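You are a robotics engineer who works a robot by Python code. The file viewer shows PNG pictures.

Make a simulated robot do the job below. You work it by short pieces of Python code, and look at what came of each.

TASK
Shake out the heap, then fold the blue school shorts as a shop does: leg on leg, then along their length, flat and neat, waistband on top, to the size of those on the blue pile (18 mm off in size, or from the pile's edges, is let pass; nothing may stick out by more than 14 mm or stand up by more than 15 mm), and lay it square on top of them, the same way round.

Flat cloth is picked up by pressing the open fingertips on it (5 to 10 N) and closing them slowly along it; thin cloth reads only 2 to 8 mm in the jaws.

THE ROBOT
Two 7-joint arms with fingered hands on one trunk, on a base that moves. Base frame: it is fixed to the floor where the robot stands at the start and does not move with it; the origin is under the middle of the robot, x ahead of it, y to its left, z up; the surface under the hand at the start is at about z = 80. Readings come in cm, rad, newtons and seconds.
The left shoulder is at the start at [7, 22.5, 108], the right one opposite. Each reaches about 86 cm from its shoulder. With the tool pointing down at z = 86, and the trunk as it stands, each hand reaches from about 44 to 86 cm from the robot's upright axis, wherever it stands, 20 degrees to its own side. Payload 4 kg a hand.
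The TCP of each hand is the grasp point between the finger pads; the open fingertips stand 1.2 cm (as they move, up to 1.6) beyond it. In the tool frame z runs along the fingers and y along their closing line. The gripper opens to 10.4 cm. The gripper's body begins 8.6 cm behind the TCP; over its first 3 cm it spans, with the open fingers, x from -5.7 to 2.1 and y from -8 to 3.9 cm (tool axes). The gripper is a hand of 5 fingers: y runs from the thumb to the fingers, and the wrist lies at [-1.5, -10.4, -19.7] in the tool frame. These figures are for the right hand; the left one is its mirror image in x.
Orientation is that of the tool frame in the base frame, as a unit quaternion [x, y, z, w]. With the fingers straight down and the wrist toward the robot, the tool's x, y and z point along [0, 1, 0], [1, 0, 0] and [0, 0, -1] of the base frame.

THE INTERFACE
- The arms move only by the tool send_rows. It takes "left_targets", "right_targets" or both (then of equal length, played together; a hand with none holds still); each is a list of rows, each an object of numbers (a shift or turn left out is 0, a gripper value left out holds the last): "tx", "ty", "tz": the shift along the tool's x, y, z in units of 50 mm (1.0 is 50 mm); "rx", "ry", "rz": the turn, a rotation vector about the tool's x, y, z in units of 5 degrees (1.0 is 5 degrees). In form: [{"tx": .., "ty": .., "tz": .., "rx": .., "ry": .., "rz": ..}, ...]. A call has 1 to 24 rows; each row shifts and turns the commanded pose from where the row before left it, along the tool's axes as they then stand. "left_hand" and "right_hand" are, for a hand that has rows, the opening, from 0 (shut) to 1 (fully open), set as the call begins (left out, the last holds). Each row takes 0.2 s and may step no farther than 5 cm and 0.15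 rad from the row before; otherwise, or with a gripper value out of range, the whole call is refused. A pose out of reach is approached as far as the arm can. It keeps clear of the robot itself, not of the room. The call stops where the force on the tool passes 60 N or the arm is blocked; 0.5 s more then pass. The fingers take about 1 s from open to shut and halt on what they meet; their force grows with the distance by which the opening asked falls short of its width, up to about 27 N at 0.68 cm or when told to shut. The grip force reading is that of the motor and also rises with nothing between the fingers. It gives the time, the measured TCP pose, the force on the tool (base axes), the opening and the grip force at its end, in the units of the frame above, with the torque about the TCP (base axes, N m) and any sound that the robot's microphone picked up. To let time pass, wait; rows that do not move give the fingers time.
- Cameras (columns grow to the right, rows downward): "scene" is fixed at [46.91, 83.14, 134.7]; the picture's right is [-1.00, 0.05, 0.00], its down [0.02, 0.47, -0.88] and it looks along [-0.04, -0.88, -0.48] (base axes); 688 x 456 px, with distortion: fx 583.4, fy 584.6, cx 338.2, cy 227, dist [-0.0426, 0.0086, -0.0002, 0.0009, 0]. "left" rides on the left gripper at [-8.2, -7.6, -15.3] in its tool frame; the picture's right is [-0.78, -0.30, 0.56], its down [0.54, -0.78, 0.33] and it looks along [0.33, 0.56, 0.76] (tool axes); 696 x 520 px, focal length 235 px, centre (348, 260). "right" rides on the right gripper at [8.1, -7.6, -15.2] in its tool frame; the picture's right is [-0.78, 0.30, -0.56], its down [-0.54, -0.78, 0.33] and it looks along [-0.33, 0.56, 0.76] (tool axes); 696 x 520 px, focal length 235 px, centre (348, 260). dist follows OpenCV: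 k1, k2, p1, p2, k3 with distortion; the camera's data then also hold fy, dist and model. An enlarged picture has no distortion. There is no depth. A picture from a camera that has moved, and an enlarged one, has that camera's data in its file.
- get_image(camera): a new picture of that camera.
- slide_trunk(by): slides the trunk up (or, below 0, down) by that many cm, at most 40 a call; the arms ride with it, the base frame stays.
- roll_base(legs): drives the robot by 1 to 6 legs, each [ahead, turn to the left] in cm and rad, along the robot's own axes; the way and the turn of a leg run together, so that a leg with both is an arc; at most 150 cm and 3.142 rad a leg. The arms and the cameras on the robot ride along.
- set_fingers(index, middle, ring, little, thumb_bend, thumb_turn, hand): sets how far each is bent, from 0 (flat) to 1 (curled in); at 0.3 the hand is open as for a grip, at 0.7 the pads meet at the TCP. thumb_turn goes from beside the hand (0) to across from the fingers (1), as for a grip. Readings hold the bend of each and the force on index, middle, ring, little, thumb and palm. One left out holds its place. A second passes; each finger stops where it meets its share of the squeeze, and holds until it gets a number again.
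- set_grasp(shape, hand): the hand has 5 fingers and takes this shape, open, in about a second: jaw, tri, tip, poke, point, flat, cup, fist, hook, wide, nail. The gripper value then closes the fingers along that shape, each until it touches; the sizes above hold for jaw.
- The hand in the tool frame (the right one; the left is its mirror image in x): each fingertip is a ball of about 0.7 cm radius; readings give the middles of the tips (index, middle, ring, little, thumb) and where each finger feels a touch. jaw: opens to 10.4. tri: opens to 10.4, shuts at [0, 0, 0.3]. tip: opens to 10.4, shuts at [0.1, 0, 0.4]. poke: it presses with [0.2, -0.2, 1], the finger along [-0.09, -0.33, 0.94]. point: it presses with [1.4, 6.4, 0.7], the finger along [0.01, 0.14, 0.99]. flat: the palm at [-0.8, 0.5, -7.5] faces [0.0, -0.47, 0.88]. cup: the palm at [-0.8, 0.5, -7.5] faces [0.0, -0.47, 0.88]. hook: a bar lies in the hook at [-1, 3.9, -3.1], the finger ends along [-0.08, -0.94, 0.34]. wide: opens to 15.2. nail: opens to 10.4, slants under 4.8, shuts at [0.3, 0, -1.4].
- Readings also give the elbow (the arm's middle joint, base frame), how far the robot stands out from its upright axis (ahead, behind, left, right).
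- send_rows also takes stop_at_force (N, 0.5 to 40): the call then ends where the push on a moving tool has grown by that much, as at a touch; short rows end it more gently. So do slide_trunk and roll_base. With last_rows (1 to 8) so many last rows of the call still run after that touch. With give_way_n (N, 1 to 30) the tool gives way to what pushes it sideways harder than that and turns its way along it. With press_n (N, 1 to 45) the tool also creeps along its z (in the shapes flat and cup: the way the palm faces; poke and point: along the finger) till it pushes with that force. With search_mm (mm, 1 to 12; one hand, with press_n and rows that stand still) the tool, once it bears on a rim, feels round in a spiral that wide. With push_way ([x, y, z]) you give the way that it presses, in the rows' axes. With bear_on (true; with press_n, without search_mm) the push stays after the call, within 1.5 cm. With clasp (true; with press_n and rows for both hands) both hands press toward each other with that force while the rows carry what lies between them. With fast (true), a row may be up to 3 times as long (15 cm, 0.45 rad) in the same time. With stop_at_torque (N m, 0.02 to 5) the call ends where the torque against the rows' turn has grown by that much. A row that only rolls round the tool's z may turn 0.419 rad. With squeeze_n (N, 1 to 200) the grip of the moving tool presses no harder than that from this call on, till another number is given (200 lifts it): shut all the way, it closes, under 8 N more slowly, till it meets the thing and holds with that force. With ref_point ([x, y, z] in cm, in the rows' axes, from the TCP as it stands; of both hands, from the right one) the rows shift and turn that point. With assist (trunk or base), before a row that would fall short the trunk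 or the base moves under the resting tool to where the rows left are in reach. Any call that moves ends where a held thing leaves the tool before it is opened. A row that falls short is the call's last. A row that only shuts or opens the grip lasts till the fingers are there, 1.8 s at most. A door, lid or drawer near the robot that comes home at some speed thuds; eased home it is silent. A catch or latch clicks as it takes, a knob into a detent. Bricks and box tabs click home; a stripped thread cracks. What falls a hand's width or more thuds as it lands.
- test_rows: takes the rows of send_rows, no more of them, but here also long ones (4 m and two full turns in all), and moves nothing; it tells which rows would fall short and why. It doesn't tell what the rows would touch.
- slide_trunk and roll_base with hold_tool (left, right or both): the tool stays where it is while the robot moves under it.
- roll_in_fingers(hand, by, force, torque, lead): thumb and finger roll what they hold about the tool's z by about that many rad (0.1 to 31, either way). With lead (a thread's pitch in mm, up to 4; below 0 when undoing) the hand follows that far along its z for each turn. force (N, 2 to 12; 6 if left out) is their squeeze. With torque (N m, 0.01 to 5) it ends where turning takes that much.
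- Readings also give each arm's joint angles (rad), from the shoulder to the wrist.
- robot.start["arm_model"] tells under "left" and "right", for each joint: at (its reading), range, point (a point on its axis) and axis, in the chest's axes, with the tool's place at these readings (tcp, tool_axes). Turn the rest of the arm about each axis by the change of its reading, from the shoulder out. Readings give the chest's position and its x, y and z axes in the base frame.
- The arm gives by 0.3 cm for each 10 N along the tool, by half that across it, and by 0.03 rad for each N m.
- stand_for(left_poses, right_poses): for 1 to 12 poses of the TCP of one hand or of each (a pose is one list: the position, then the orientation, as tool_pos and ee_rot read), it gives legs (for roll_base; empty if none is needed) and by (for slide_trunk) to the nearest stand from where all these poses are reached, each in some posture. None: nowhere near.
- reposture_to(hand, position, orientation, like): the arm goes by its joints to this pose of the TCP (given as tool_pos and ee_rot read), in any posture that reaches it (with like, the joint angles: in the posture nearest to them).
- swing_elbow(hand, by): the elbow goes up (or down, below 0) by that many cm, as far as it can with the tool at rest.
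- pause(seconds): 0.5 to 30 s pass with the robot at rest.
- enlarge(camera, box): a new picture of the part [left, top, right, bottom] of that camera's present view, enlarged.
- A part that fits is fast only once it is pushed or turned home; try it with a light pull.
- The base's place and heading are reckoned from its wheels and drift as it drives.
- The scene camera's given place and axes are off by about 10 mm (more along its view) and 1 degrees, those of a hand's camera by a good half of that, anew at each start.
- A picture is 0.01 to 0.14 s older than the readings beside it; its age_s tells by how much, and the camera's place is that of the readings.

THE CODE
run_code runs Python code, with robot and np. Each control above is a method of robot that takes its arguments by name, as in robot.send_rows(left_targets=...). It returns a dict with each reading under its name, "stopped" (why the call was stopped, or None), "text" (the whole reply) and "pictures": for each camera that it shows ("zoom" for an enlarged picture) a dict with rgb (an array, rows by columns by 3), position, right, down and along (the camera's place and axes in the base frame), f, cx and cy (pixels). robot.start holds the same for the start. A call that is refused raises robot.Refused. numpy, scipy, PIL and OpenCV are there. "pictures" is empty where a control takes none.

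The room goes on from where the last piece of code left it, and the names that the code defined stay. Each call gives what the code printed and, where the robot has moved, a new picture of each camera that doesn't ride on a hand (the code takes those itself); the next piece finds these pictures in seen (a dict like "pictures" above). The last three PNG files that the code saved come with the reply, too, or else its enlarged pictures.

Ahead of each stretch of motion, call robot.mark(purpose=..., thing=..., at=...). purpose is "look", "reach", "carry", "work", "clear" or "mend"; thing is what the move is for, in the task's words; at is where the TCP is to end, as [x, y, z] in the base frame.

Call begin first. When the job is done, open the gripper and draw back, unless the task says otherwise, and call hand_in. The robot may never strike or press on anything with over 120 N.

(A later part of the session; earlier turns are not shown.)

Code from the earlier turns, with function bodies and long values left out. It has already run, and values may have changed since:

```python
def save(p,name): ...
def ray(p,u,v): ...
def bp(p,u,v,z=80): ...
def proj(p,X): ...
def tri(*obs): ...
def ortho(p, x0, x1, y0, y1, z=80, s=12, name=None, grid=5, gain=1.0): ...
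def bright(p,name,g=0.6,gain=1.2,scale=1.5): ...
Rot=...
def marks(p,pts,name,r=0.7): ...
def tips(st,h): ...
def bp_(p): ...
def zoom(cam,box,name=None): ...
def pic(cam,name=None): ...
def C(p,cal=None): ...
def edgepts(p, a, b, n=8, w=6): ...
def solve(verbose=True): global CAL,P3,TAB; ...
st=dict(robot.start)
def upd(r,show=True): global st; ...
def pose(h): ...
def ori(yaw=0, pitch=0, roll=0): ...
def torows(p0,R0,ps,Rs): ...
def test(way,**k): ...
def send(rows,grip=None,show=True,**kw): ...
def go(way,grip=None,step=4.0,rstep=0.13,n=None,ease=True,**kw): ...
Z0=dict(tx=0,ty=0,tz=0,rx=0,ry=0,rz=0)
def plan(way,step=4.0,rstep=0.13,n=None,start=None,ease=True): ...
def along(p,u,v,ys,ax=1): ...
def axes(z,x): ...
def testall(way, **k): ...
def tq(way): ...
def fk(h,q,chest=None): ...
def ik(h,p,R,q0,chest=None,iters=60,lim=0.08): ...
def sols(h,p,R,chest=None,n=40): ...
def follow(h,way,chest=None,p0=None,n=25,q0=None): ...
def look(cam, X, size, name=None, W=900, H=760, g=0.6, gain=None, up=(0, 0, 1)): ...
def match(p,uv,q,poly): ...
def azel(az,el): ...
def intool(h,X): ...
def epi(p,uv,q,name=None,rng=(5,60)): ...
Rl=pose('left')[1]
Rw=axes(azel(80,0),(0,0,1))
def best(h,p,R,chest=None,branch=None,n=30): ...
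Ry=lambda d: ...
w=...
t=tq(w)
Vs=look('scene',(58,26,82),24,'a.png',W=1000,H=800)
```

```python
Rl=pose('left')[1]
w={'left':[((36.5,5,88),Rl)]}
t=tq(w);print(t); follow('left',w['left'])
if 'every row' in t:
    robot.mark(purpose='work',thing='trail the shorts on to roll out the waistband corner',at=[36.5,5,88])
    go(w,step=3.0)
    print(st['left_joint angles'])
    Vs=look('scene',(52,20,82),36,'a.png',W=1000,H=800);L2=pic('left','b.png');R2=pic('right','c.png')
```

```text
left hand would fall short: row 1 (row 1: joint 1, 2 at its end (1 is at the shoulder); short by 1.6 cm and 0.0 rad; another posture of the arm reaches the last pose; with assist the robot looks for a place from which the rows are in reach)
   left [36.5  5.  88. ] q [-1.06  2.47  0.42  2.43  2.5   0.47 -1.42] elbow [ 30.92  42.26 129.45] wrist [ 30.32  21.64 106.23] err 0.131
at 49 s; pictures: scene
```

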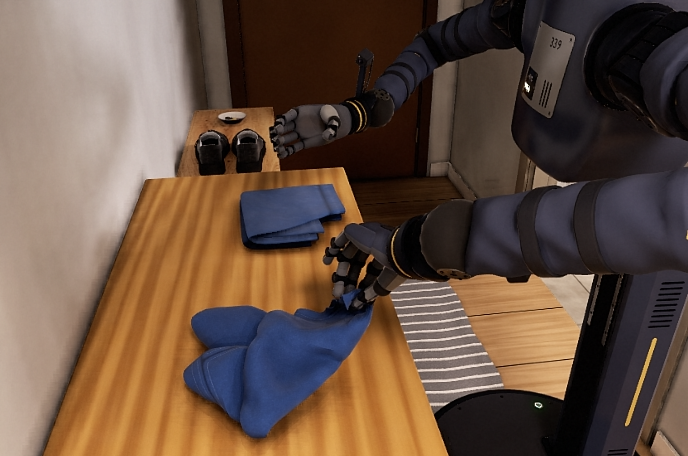

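```python
Rl2=Ry(-15)*ori(-80,38)
w={'left':[((36.5,5,88),Rl2)]}
t=tq(w);print(t); follow('left',w['left'])
if 'every row' in t:
    robot.mark(purpose='work',thing='trail the shorts on to roll out the waistband corner',at=[36.5,5,88])
    go(w,step=3.0)
    print(st['left_joint angles'])
    Vs=look('scene',(52,20,82),36,'a.png',W=1000,H=800);L2=pic('left','b.png');R2=pic('right','c.png')
```

```text
left hand would fall short: row 1 (row 1: joint 1, 5 at its end (1 is at the shoulder); short by 12.8 cm and 0.349 rad; another posture of the arm reaches the last pose; with assist the robot looks for a place from which the rows are in reach)
   left [36.5  5.  88. ] q [-1.07  1.85  0.54  2.47  2.72 -0.06 -1.86] elbow [ 16.75  53.91 121.44] wrist [ 28.61  28.79 107.57] err 0.403
at 49 s; pictures: scene
```

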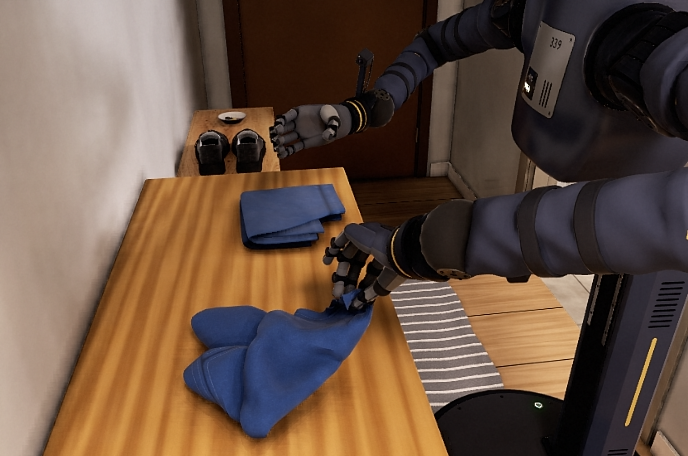

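```python
def jpath(h,q1,n=9):
    q0=np.array(st[h+'_joint angles']); return np.array([fk(h,q0+(np.array(q1)-q0)*t)[0] for t in np.linspace(0,1,n)])
T=np.array([36.5,5,88]); 
for Rq in (Ry(-25)*ori(-80,10),Ry(-15)*ori(-70,20)):
    S=sols('left',T,Rq,n=60)
    for s in S:
        if s[1]<1.55:
            P=jpath('left',s[:7]); a=P[0];d=(T-a)/np.linalg.norm(T-a)
            dev=np.linalg.norm(np.cross(P-a,d),axis=1).max()
            print(s,round(dev,1),P[:,2].min().round(1),P[4])
    print()
for P in [(36.5,6,90),(36,7,89),(35,8,89)]: print(P,tq({'left':[(P,Rl)]}))
```

```text
[ -0.17  -0.    -0.16   2.43   0.69  -1.56  -1.19   3.45  22.12  85.18  28.24  18.76 103.58] 8.6 83.8 [33.71 19.59 84.58]

[ -0.22  -0.09  -0.02   2.39   0.84  -1.52  -1.13   1.84  19.63  85.51  28.52  21.07 101.35] 7.5 84.6 [34.56 20.27 85.58]
[ -0.12   0.47  -0.32   2.39   0.93  -1.05  -0.74   5.24  37.05  88.41  28.52  21.07 101.35] 6.7 85.3 [35.07 19.8  86.06]
[  0.7    1.06  -1.34   2.39  -2.71   0.45  -2.89  18.84  50.38 104.8   28.51  21.07 101.35] 10.7 88.0 [ 41.93  15.31 100.53]
[  0.72   1.06  -1.36   2.39  -2.72   0.45  -2.88  18.99  50.4  104.98  28.52  21.07 101.35] 10.6 88.0 [ 41.94  15.3  100.48]

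(36.5, 6, 90) every row is in reach
(36, 7, 89) every row is in reach
(35, 8, 89) every row is in reach
at 49 s; pictures: scene
```

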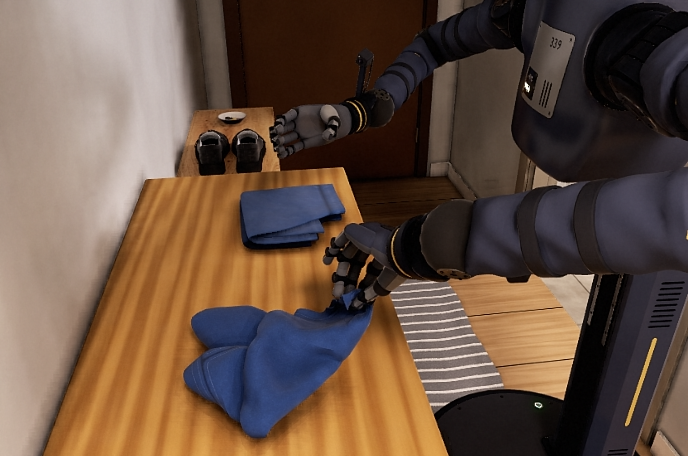

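```python
T=np.array([36.5,5.5,89]);Rq=Ry(-15)*ori(-70,20)
q,e,pts=ik('left',T,Rq,[0.1,0.8,-0.65,2.39,1.0,-0.7,-0.6]); print(q,e,pts[3]); print(jpath('left',q))
robot.mark(purpose='work',thing='trail the shorts on to roll out the waistband corner',at=T.tolist())
upd(robot.reposture_to(hand='left',position=T.tolist(),orientation=Rq.as_quat().tolist(),like=q.tolist()))
print(st['left_joint angles'],st['left_elbow'])
Vs=look('scene',(52,20,82),36,'a.png',W=1000,H=800);L2=pic('left','b.png');R2=pic('right','c.png')
```

```text
[ 0.07  0.8  -0.57  2.41  0.89 -0.78 -0.44] 2.4208757855731313e-07 [10.35 45.52 94.55]
[[40.93 22.11 91.17]
 [39.31 23.06 90.15]
 [37.86 22.94 89.  ]
 [36.74 21.8  87.89]
 [36.02 19.74 87.01]
 [35.72 16.91 86.54]
 [35.78 13.48 86.64]
 [36.1   9.62 87.44]
 [36.5   5.5  89.  ]]
t 51.7 stopped None
  left [36.51, 5.51, 88.95] F [2.2, -0.6, -1.6] open 0.0 grip 26.6 ff [0.0, 0.0, 0.1, 0.0, 0.1, 0.0]
  right [47.05, -8.05, 101.81] F [-0.2, 1.1, -2.8] open 6.11 grip 0.2 ff [0.0, 0.0, 0.1, 0.1, 0.0, 0.0]
[0.08, 0.819, -0.586, 2.412, 0.876, -0.763, -0.415] [10.5, 45.9, 94.9]
at 52 s; pictures: scene, a.png, b.png, c.png
```

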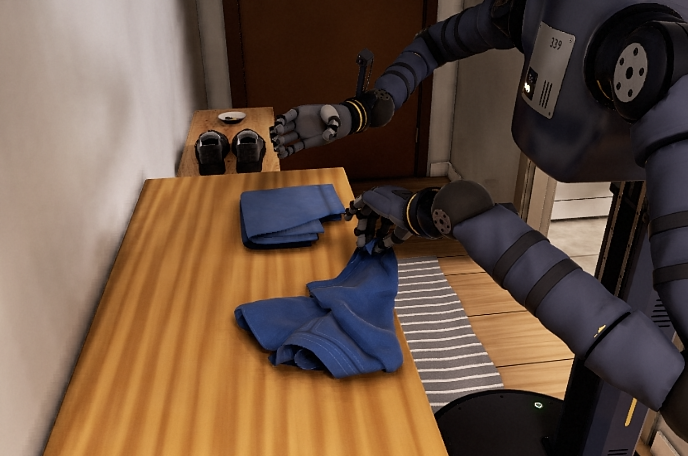

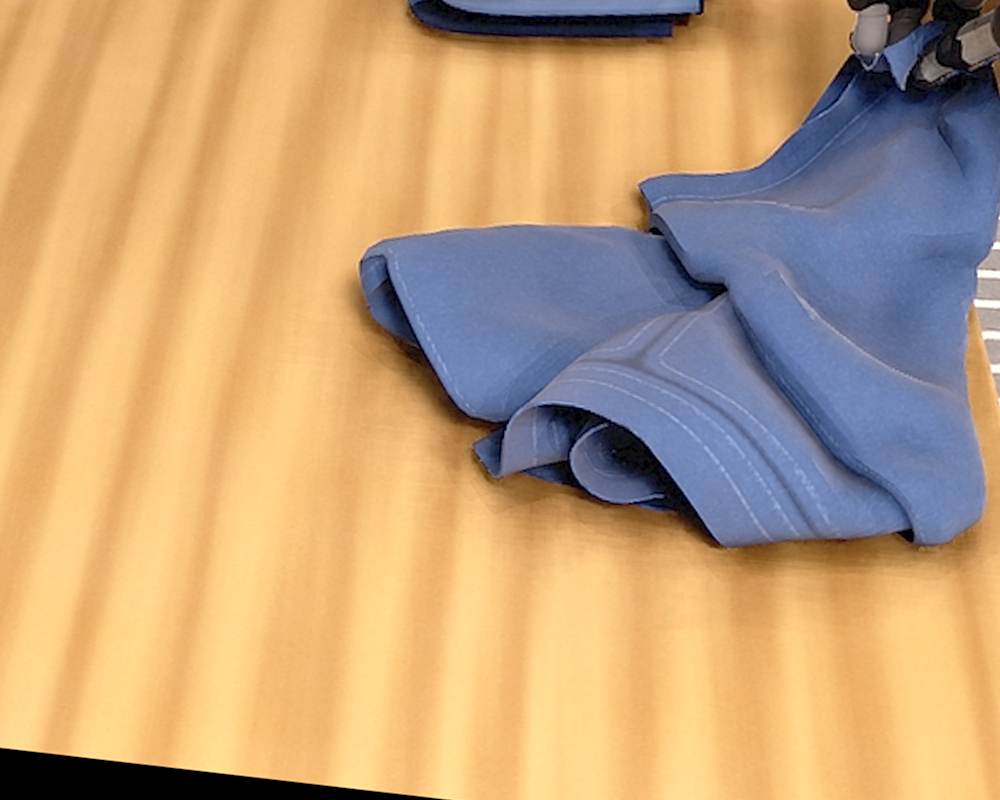

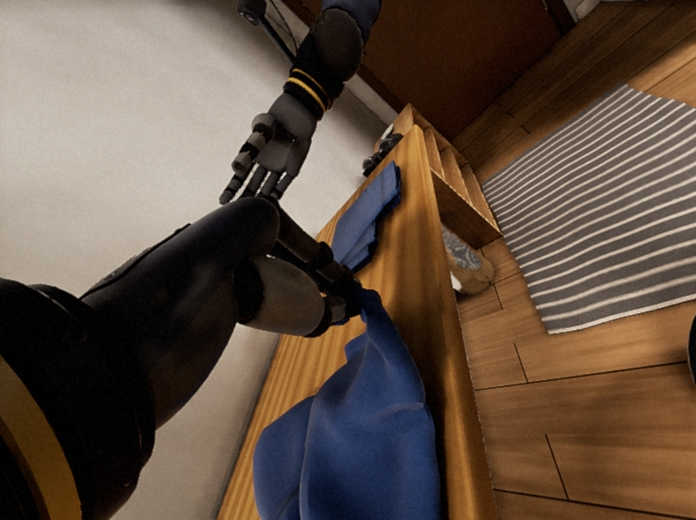

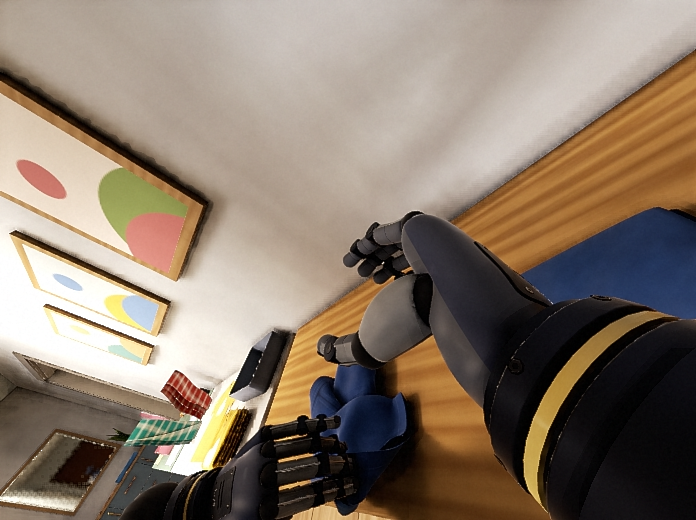

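```python
Vs=look('scene',(46,22,82),20,'a.png',W=1100,H=800);Vr=look('right',(47,18,82),28,'b.png',W=1000,H=700,gain=2.5)
ortho(C(pic('scene')),28,70,-10,40,z=82,s=16,name='c.png',gain=1.3);
```

```text
at 52 s; pictures: a.png, b.png, c.png
```

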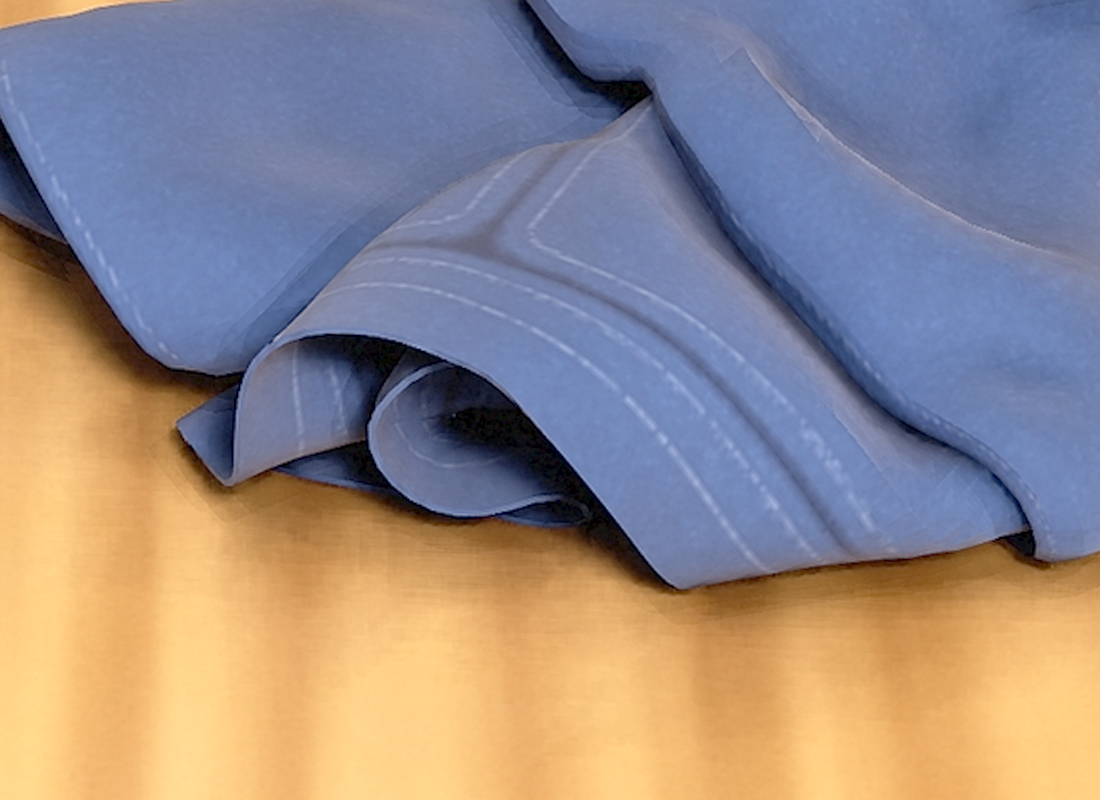

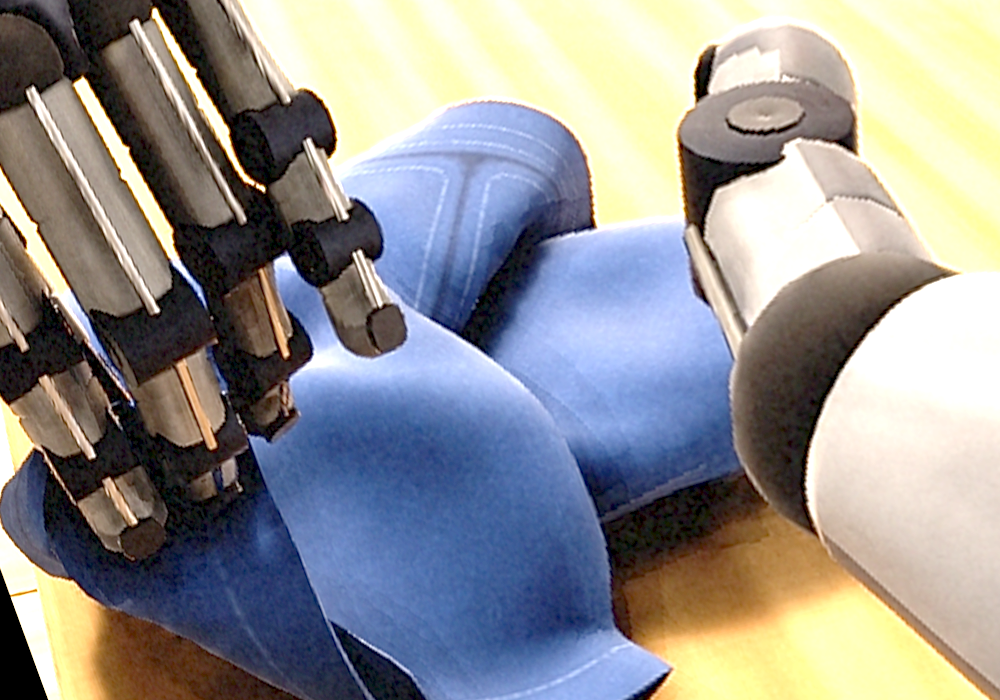

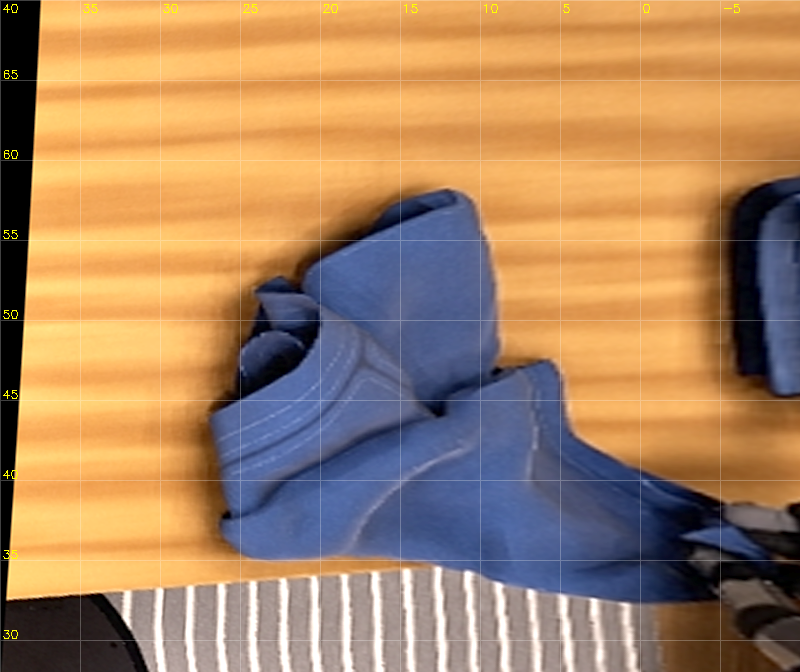

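```python
for Rq in (ori(45,35),):
    w={'left':[((43,15,102),ori(-35,25)),((52,24,130),Rq)]}
    t=tq(w);print(t); follow('left',w['left'])
Rg=axes(azel(50,5),(0,0,1));A=np.array([49,17,103])
print(tq({'right':[(A-8*Rg.apply([0,0,1]),Rg),(A,Rg)]})); follow('right',[(A-8*Rg.apply([0,0,1]),Rg),(A,Rg)])
Rg=axes(azel(70,5),(0,0,1));A=np.array([52,17,103])
print(tq({'right':[(A-8*Rg.apply([0,0,1]),Rg),(A,Rg)]})); follow('right',[(A-8*Rg.apply([0,0,1]),Rg),(A,Rg)])
w={'left':[((43,15,102),ori(-30,25)),((55,26,130),ori(60,35))]}
t=tq(w);print(t); follow('left',w['left'])
```

```text
left hand would fall short: row 1, 2 (row 1: joint 4 at its end (1 is at the shoulder); short by 8.1 cm and 0.314 rad; another posture of the arm reaches the last pose; with assist the robot looks for a place from which the rows are in reach)
   left [ 43.  15. 102.] q [ 2.3   1.21 -2.48  2.42  0.52 -0.44  1.26] elbow [ 17.62  52.93 125.36] wrist [ 32.68  27.6  115.55] err 0.102
   left [ 52.  24. 130.] q [ 2.87  0.38 -2.39  1.96  1.42 -1.55  1.88] elbow [ 16.66  33.32 147.74] wrist [ 36.89  11.01 140.17] err 0.147
right hand would fall short: row 2 (row 2: the arm would meet the other arm; short by 4.8 cm and 0.0 rad; the last pose is in reach with the trunk moved by -5.0 cm; with assist the robot looks for a place from which the rows are in reach)
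   right [ 43.88  10.89 102.3 ] q [ 1.21  0.1  -1.99  2.1  -0.55 -1.9  -2.92] elbow [ 37.63 -24.12 105.7 ] wrist [23.33  2.66 99.09] err 0.0
   right [ 49.  17. 103.] q [ 1.23 -0.02 -1.89  1.84 -0.46 -1.73 -2.91] elbow [ 37.88 -20.07 106.49] wrist [28.45  8.76 99.79] err 0.0
right hand would fall short: row 2 (row 2: the arm would meet the other arm; short by 2.6 cm and 0.0 rad; the last pose is in reach with the trunk moved by -5.0 cm; with assist the robot looks for a place from which the rows are in reach)
   right [ 49.27   9.51 102.3 ] q [ 1.09  0.48 -1.74  2.06 -0.7  -1.1  -2.92] elbow [ 33.67 -35.95 103.85] wrist [32.78 -5.26 99.09] err 0.0
   right [ 52.  17. 103.] q [ 1.14  0.24 -1.72  1.84 -0.61 -1.1  -2.92] elbow [ 36.47 -28.49 104.3 ] wrist [35.51  2.23 99.79] err 0.0
left hand would fall short: row 1, 2 (row 1: joint 4 at its end (1 is at the shoulder); short by 10.4 cm and 0.436 rad; another posture of the arm reaches the last pose; with assist the robot looks for a place from which the rows are in reach)
   left [ 43.  15. 102.] q [ 2.29  1.15 -2.48  2.42  0.45 -0.52  1.42] elbow [ 18.91  52.15 126.48] wrist [ 32.83  26.57 115.7 ] err 0.133
   left [ 55.  26. 130.] q [ 2.75  0.24 -2.46  1.72  1.49 -1.67  1.91] elbow [ 20.72  29.07 147.38] wrist [ 43.77   9.54 140.17] err 0.157
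at 52 s; pictures: scene
```

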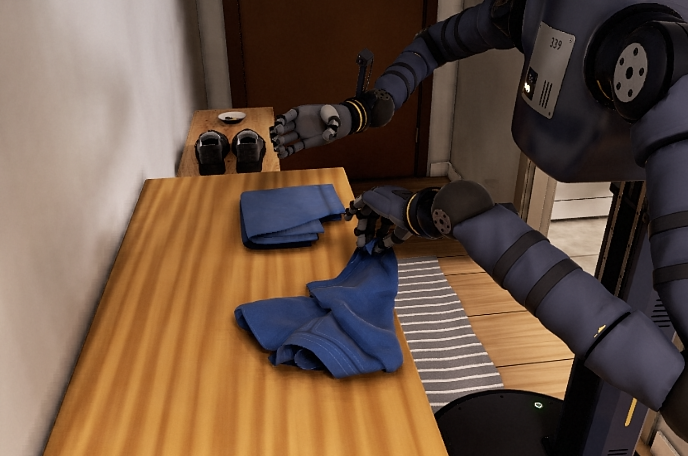

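```python
for w in ([((52,14,97),ori(-60,20)),((60,24,112),ori(-10,25)),((60,26,128),ori(45,40))],
          [((52,14,97),ori(-60,20)),((60,24,112),ori(-10,25)),((60,26,128),ori(60,45))],
          [((52,14,97),ori(-60,20)),((60,24,112),ori(-10,25)),((59,26,128),ori(60,65))]):
    print(tq({'left':w})); follow('left',w)
for nm,P,Rq in [('hs70',(54,18,101),axes(azel(70,5),(0,0,1))),('hs60',(54,18,101),axes(azel(60,0),(0,0,1))),('y90',(55,10,115),Ry(-35)*ori(90)),('y90far',(68,6,83),Ry(-30)*ori(90)),('y90near',(42,6,115),Ry(-30)*ori(90))]:
    for b in (-1,1): print(nm,b,best('right',P,Rq,branch=b))
```

```text
every row is in reach
   left [52. 14. 97.] q [ 0.6   0.8  -0.48  1.96  1.41 -1.07 -0.38] elbow [21.8  45.63 99.63] wrist [ 45.02  29.09 111.96] err 0.0
   left [ 60.  24. 112.] q [ 0.91  0.79 -0.42  2.04  0.74 -1.4   0.52] elbow [ 26.79  45.45 104.84] wrist [ 42.73  28.57 125.46] err 0.0
   left [ 60.  26. 128.] q [ 2.23  0.61 -1.83  1.81  0.78 -1.91  1.64] elbow [ 29.57  39.73 134.95] wrist [ 44.32  12.44 136.4 ] err 0.0
every row is in reach
   left [52. 14. 97.] q [ 0.6   0.8  -0.48  1.96  1.41 -1.07 -0.38] elbow [21.8  45.63 99.63] wrist [ 45.02  29.09 111.96] err 0.0
   left [ 60.  24. 112.] q [ 0.91  0.79 -0.42  2.04  0.74 -1.4   0.52] elbow [ 26.79  45.45 104.84] wrist [ 42.73  28.57 125.46] err 0.0
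   left [ 60.  26. 128.] q [ 2.42  0.33 -2.22  1.65  1.05 -1.92  1.9 ] elbow [ 28.82  31.79 141.06] wrist [ 48.04   8.28 134.56] err 0.0
every row is in reach
   left [52. 14. 97.] q [ 0.6   0.8  -0.48  1.96  1.41 -1.07 -0.38] elbow [21.8  45.63 99.63] wrist [ 45.02  29.09 111.96] err 0.0
   left [ 60.  24. 112.] q [ 0.91  0.79 -0.42  2.04  0.74 -1.4   0.52] elbow [ 26.79  45.45 104.84] wrist [ 42.73  28.57 125.46] err 0.0
   left [ 59.  26. 128.] q [ 1.16  0.24 -0.76  1.79 -1.01 -1.92  0.63] elbow [ 37.3   29.02 106.54] wrist [ 46.56   7.45 126.87] err 0.0
hs70 -1 [  1.34   0.14  -1.97   1.72  -0.56  -1.17  -2.65  38.86 -25.43 109.71  37.51   3.23  97.79]
hs70 1 [  0.5    0.08  -1.02   1.72   2.44   0.59  -0.44  23.66 -23.31  89.48  37.51   3.23  97.79]
hs60 -1 [  0.18  -0.25  -0.73   1.75  -0.72  -0.57   2.14  13.99 -13.02  87.13  35.09   6.14  99.5 ]
hs60 1 None
y90 -1 [  2.21   0.25  -1.92   1.67   1.74  -0.6   -0.27  33.49 -28.95 136.72  44.92  -0.45 132.02]
y90 1 [  1.81   0.29  -1.43   1.67  -1.75   1.     2.86  38.16 -30.16 125.96  44.92  -0.44 132.02]
y90far -1 [  1.1    0.14  -1.24   1.     1.25  -0.73  -1.05  36.59 -25.32 103.55  59.44  -4.45 100.83]
y90far 1 [  1.58   0.05  -2.28   1.    -0.59   0.23   1.73  40.04 -22.58 116.95  59.44  -4.45 100.83]
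y90near -1 [  1.29   0.12  -0.76   2.1    1.08  -1.78  -0.16  39.02 -24.99 110.2   33.44  -4.45 132.83]
y90near 1 None
at 52 s; pictures: scene
```

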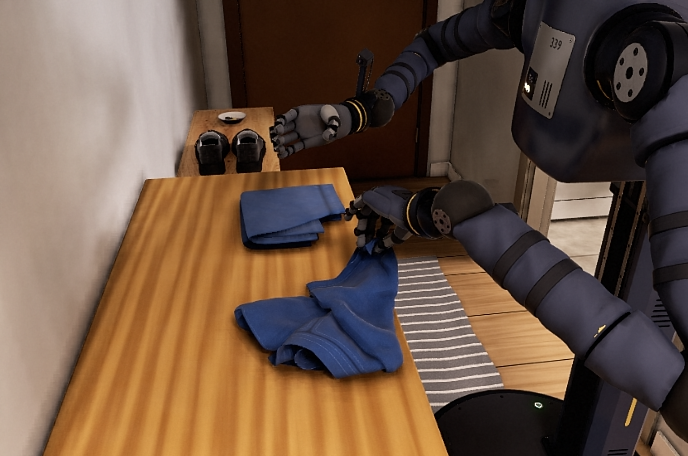

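```python
w={'left':[((52,14,97),ori(-60,20)),((60,24,112),ori(-10,25)),((60,26,128),ori(60,45))]}
r=test(w)
if 'every row' in r['text']:
    robot.mark(purpose='mend',thing='lift the shorts again so the waistband corner hangs free',at=[60,26,128])
    go(w)
    upd(robot.pause(seconds=2),False)
    print(st['left_joint angles'],st['left_elbow'])
    Vs=look('scene',(59,24,103),34,'a.png',W=1000,H=800);Vr=look('right',(59,24,103),34,'b.png',W=1000,H=800,gain=3.5)
```

```text
23 every row is in reach
left fingertips at the last pose, as now bent (base frame): [[60.9, 26.0, 128.1], [59.5, 26.8, 127.8], [57.8, 27.3, 128.0], [57.4, 29.5, 131.6], [59.9, 25.5, 127.1]]
t 57.0 stopped None
  left [60.05, 25.9, 128.11] F [1.5, -0.1, -0.2] open 0.0 grip 27.0 ff [0.1, 0.0, 0.1, 0.0, 0.0, 0.0]
  right [47.04, -8.04, 101.82] F [-1.7, 1.4, 0.1] open 6.11 grip 0.2 ff [0.0, 0.1, 0.0, 0.0, 0.0, 0.1]
[2.33, 0.386, -2.084, 1.642, 0.934, -2.009, 1.834] [30.3, 33.3, 138.8]
at 60 s; pictures: scene, a.png, b.png
```

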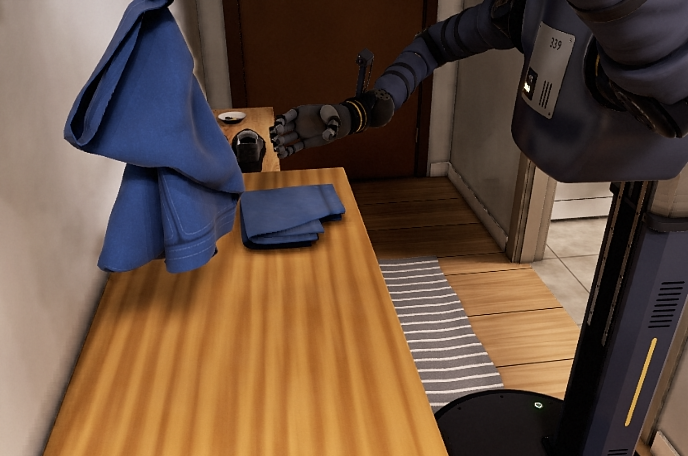

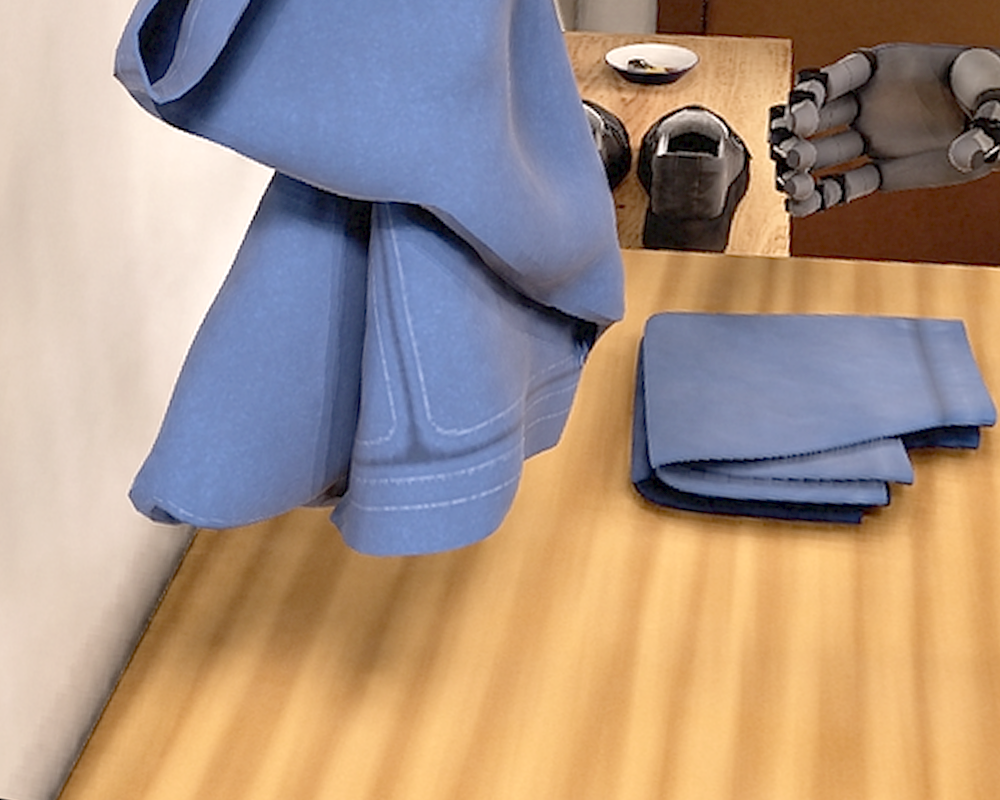

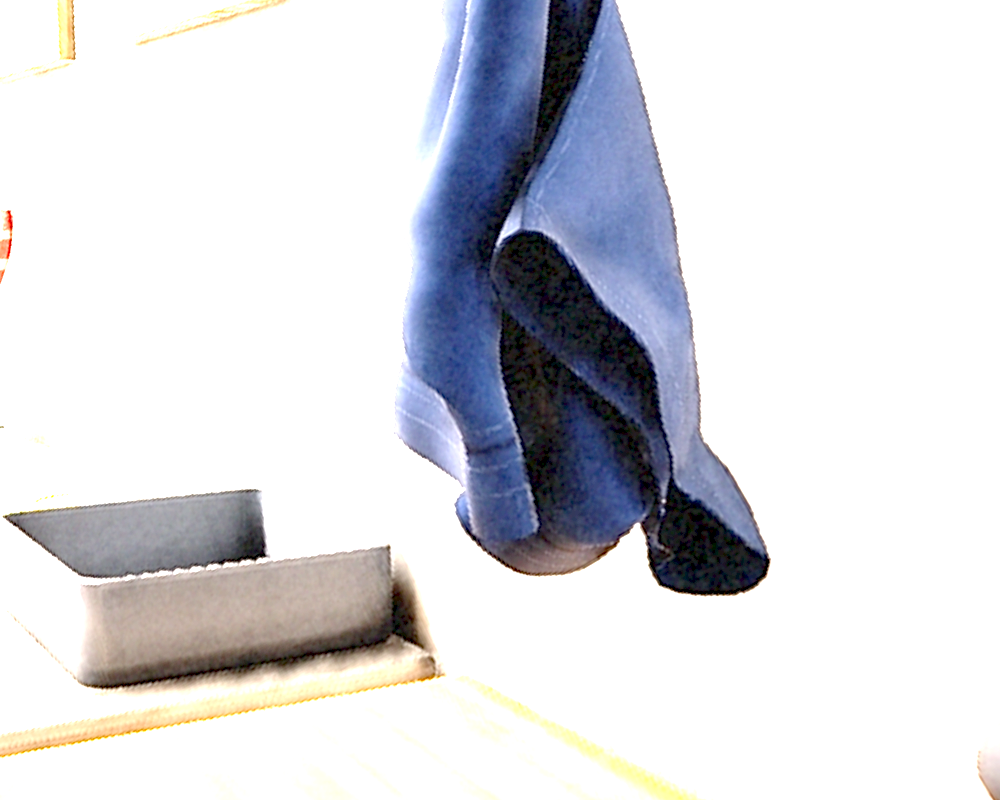

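```python
print(tri((Vr,503,543),(Vs,556,446)), tri((Vr,398,436),(Vs,500,530)))
A,_=tri((Vr,503,543),(Vs,556,446))
Vs=look('scene',A+[0,0,2],14,'a.png',W=1000,H=800);Vr=look('right',A+[0,0,2],14,'b.png',W=1000,H=800,gain=3.5)
```

```text
(array([57.51, 20.24, 99.14]), [0.28, 0.28]) (array([ 57.69,  29.61, 101.18]), [0.18, 0.18])
at 63 s; pictures: a.png, b.png
```

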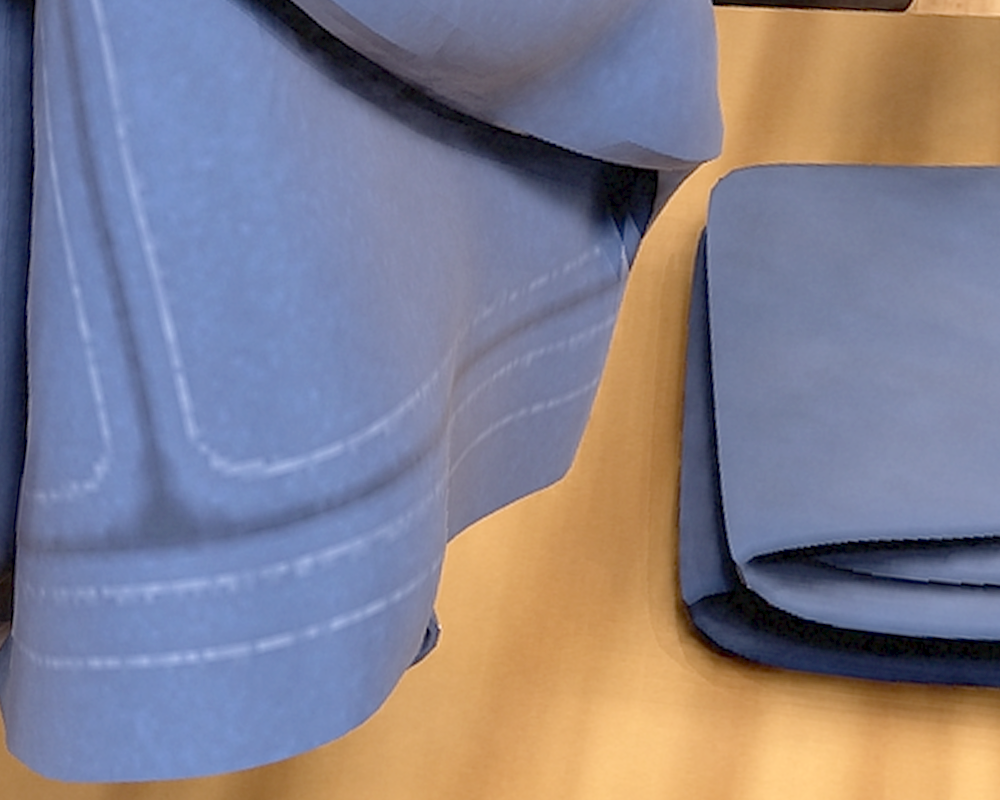

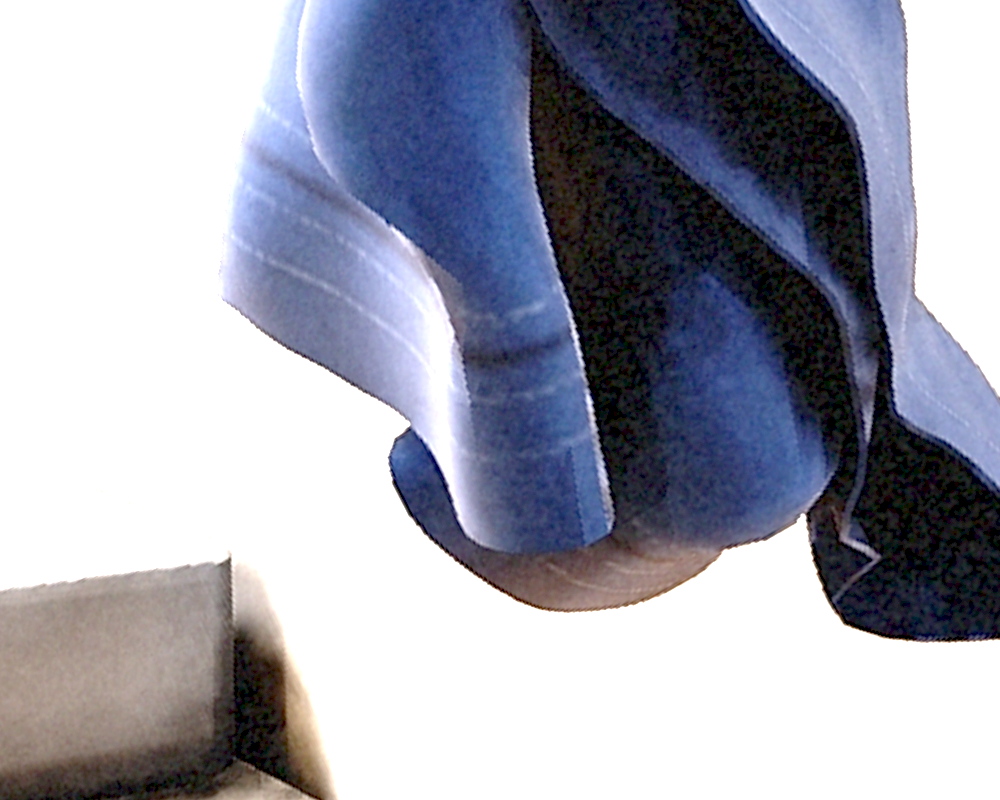

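```python
for uv in [(470,537),(500,549),(540,552),(608,535)]: print(uv,match(Vr,uv,Vs,[(448,540),(500,510),(563,480),(575,460)]))
print('S',match(Vs,(448,540),Vr,[(223,297),(300,355),(405,415),(445,480),(470,537)]))
print('band top',match(Vs,(622,280),Vr,[(465,358),(520,352),(565,333)]))
print('mid',tri((Vr,223,297),(Vs,370,715)))
print('bulge',match(Vs,(722,150),Vr,[(300,60),(310,140),(350,195),(410,240)]))
o,d=ray(Vr,836,450);print([ (o+t*d).round(1) for t in (42,45,48,51)]); print(np.linalg.norm(A-o))
```

```text
(470, 537) (array([56.71, 19.43, 99.46]), np.float64(0.06), array([562., 480.]))
(500, 549) (array([57.04, 19.28, 99.25]), np.float64(0.0), array([544., 489.]))
(540, 552) (array([58.14, 20.21, 98.9 ]), np.float64(0.0), array([457., 535.]))
(608, 535) (array([58.64, 19.79, 98.9 ]), np.float64(0.42), array([448., 540.]))
S (array([ 57.58,  23.39, 100.5 ]), np.float64(0.13), array([403., 414.]))
band top (array([ 56.1 ,  18.23, 102.16]), np.float64(0.0), array([472., 357.]))
mid (array([ 57.33,  29.71, 101.46]), [0.21, 0.21])
bulge (array([ 54.5 ,  19.92, 105.08]), np.float64(0.0), array([309., 131.]))
[array([ 58.3,  12.7, 101.7]), array([ 59.9,  15.2, 101.1]), array([ 61.4,  17.7, 100.5]), array([ 63. ,  20.2, 100. ])]
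48.61573315305181
at 63 s; pictures: none, as the robot has not moved
```

```python
Rg=axes(azel(84,8),(-0.15,-0.1,1))
G=np.array([57.1,20.3,101.0]); pre=G-5.5*Rg.apply([0,0,1])
w={'right':[(G-13*Rg.apply([0,0,1]),Rg),(pre,Rg)]}
t=tq({'right':w['right']+[(G,Rg)]}); print(t)
if 'every row' in t:
    robot.mark(purpose='reach',thing='waistband corner of the shorts',at=G.tolist())
    go(w,grip={'right':0.48},step=3.5)
    print(st['right_joint angles'],st['right_elbow'])
    Vs=look('scene',G,16,'a.png',W=1000,H=800);Vr=look('right',G,16,'b.png',gain=3.5,W=1000,H=800,g=0.55)
```

```text
every row is in reach
t 66.5 stopped None
  left [60.13, 25.85, 128.02] F [1.5, 0.5, 1.8] open 0.0 grip 26.9 ff [0.1, 0.0, 0.1, 0.0, 0.0, 0.0]
  right [56.54, 14.9, 100.2] F [0.0, 0.5, -1.6] open 4.98 grip 0.0 ff [0.0, 0.1, 0.0, 0.1, 0.1, 0.1]
[0.744, 0.293, -1.206, 1.566, -1.278, -0.325, -2.712] [29.3, -30.2, 94.8]
at 67 s; pictures: scene, a.png, b.png
```

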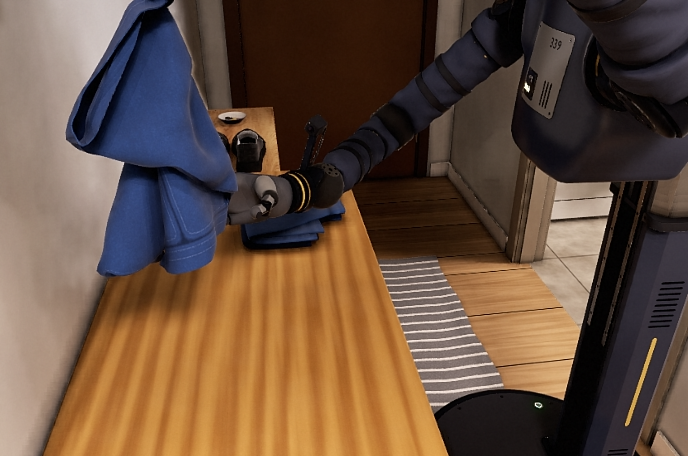

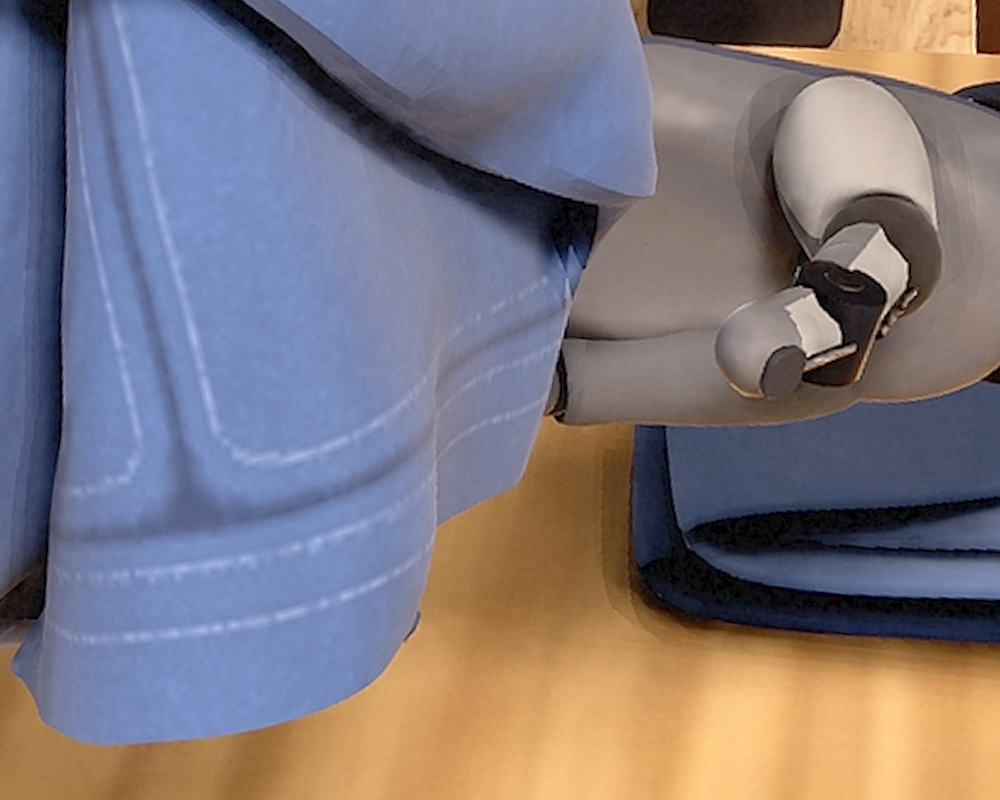

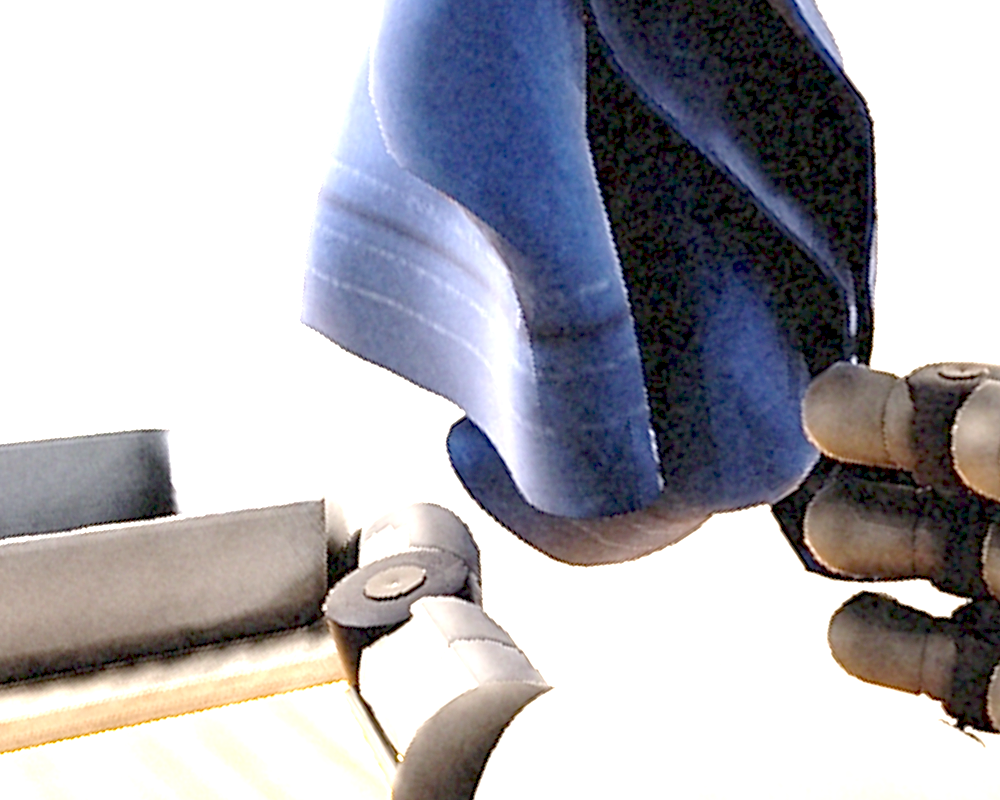

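```python
for uv in [(525,503),(545,513),(585,518)]:
    X,e,q=match(Vr,uv,Vs,[(438,525),(480,503),(520,485),(530,450)]); print(uv,X,round(e,2),q,intool('right',X))
robot.pause(seconds=2)
Vs=look('scene',G,16,'a.png',W=1000,H=800);Vr=look('right',G,16,'b.png',gain=3.5,W=1000,H=800,g=0.55)
```

```text
(525, 503) [57.99 21.06 99.05] 0.0 [438. 525.] [-2.07  0.52  6.06]
(545, 513) [58.1  20.69 98.89] 0.07 [438. 525.] [-2.2   0.66  5.69]
(585, 518) [58.35 20.12 98.75] 0.29 [438. 525.] [-2.31  0.95  5.14]
at 71 s; pictures: scene, a.png, b.png
```

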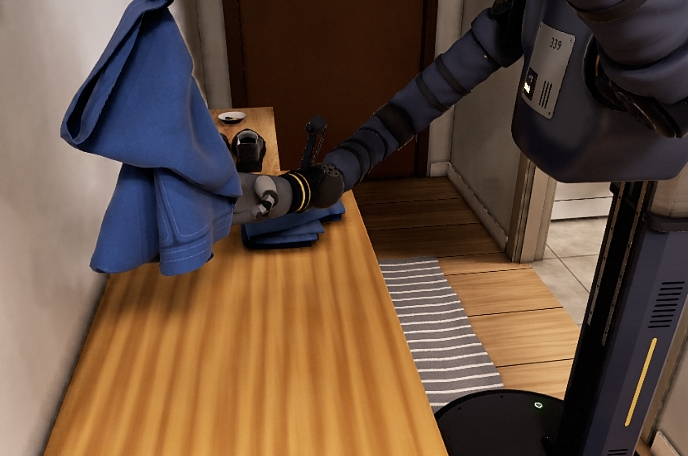

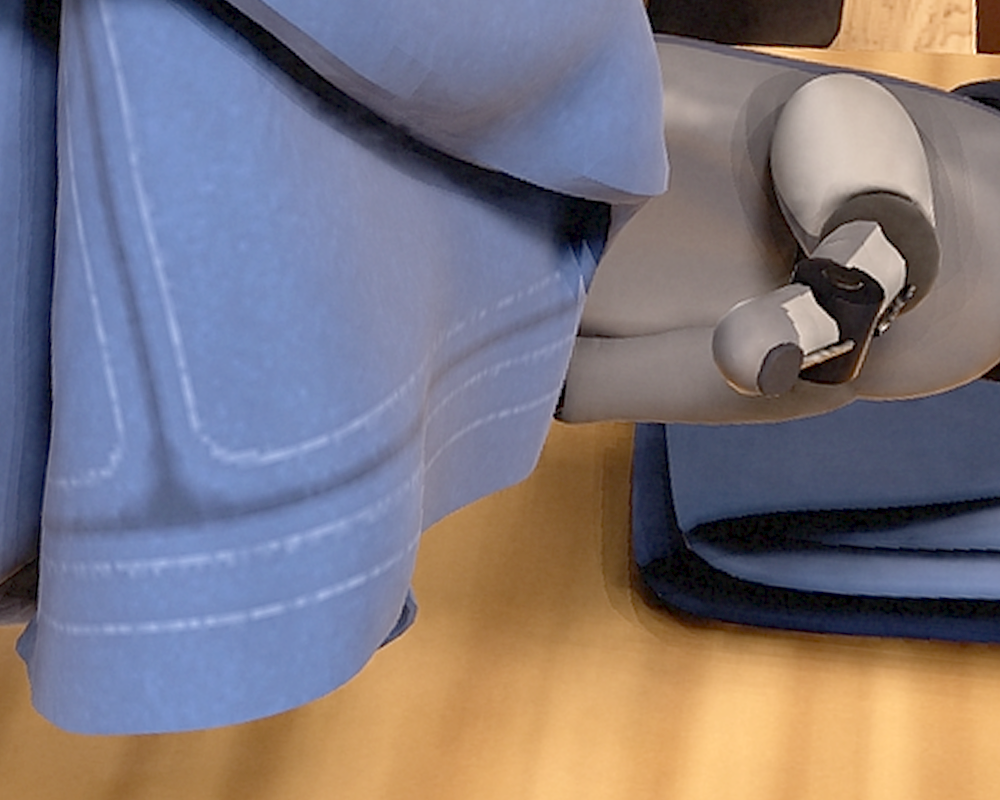

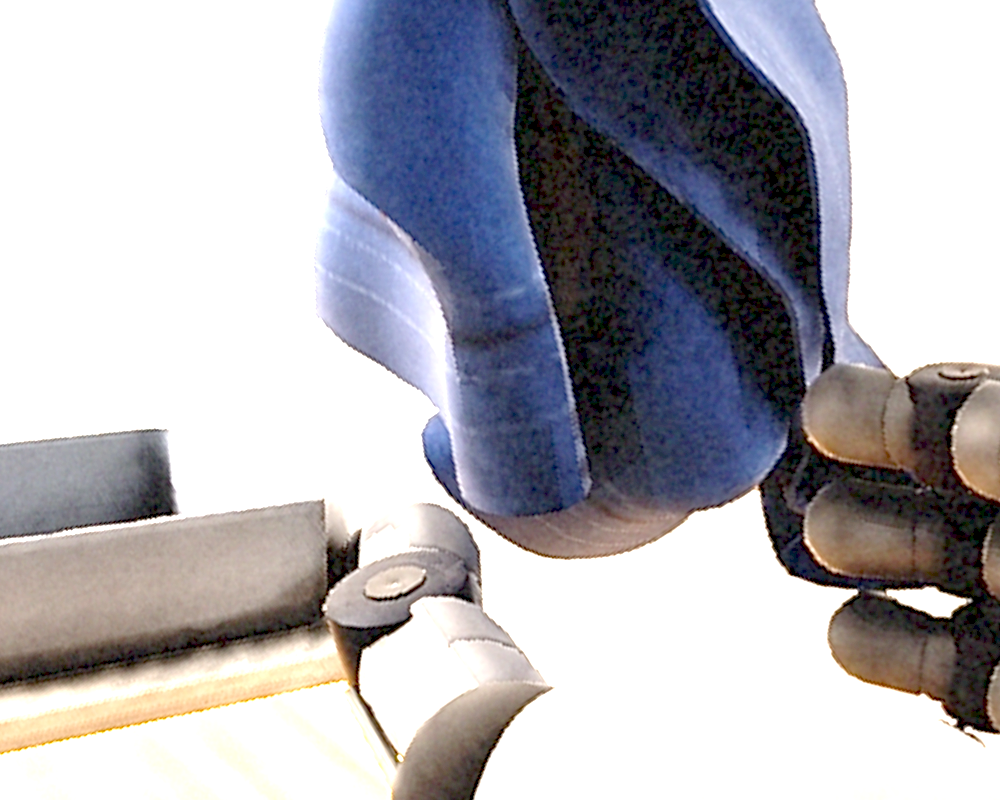

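```python
p,R=pose('right'); G=p+R.apply([-0.2,0.3,6.8])
go({'right':[(G,R)]},step=2.5)
upd(robot.send_rows(right_targets=[Z0]*4,right_hand=0.0))
print(st['right_bend'],st['right_fingertips'])
Vs=look('scene',G,16,'a.png',W=1000,H=800);Vr=look('right',G,16,'b.png',gain=4,W=1000,H=800,g=0.55)
```

```text
t 72.3 stopped None
  left [60.12, 25.8, 128.04] F [1.2, 0.7, 1.0] open 0.0 grip 26.9 ff [0.1, 0.1, 0.0, 0.0, 0.0, 0.0]
  right [57.63, 21.5, 101.0] F [0.4, 0.4, -2.7] open 4.98 grip 0.0 ff [0.0, 0.0, 0.0, 0.0, 0.0, 0.1]
t 74.8 stopped None
  left [60.13, 25.86, 128.01] F [1.5, 1.0, 0.6] open 0.0 grip 26.6 ff [0.1, 0.0, 0.0, 0.1, 0.0, 0.0]
  right [57.63, 21.54, 101.0] F [-1.1, 0.8, -2.2] open 0.0 grip 27.0 ff [0.1, 0.0, 0.0, 0.0, 0.0, 0.0]
[0.7, 0.71, 0.72, 0.72, 0.7, 1.0] [[0.52, 0.35, 0.4], [-1.07, 0.15, 0.52], [-2.84, -0.16, 0.06], [-4.18, 0.25, -1.18], [0.0, -1.22, 0.4]]
at 75 s; pictures: scene, a.png, b.png
```

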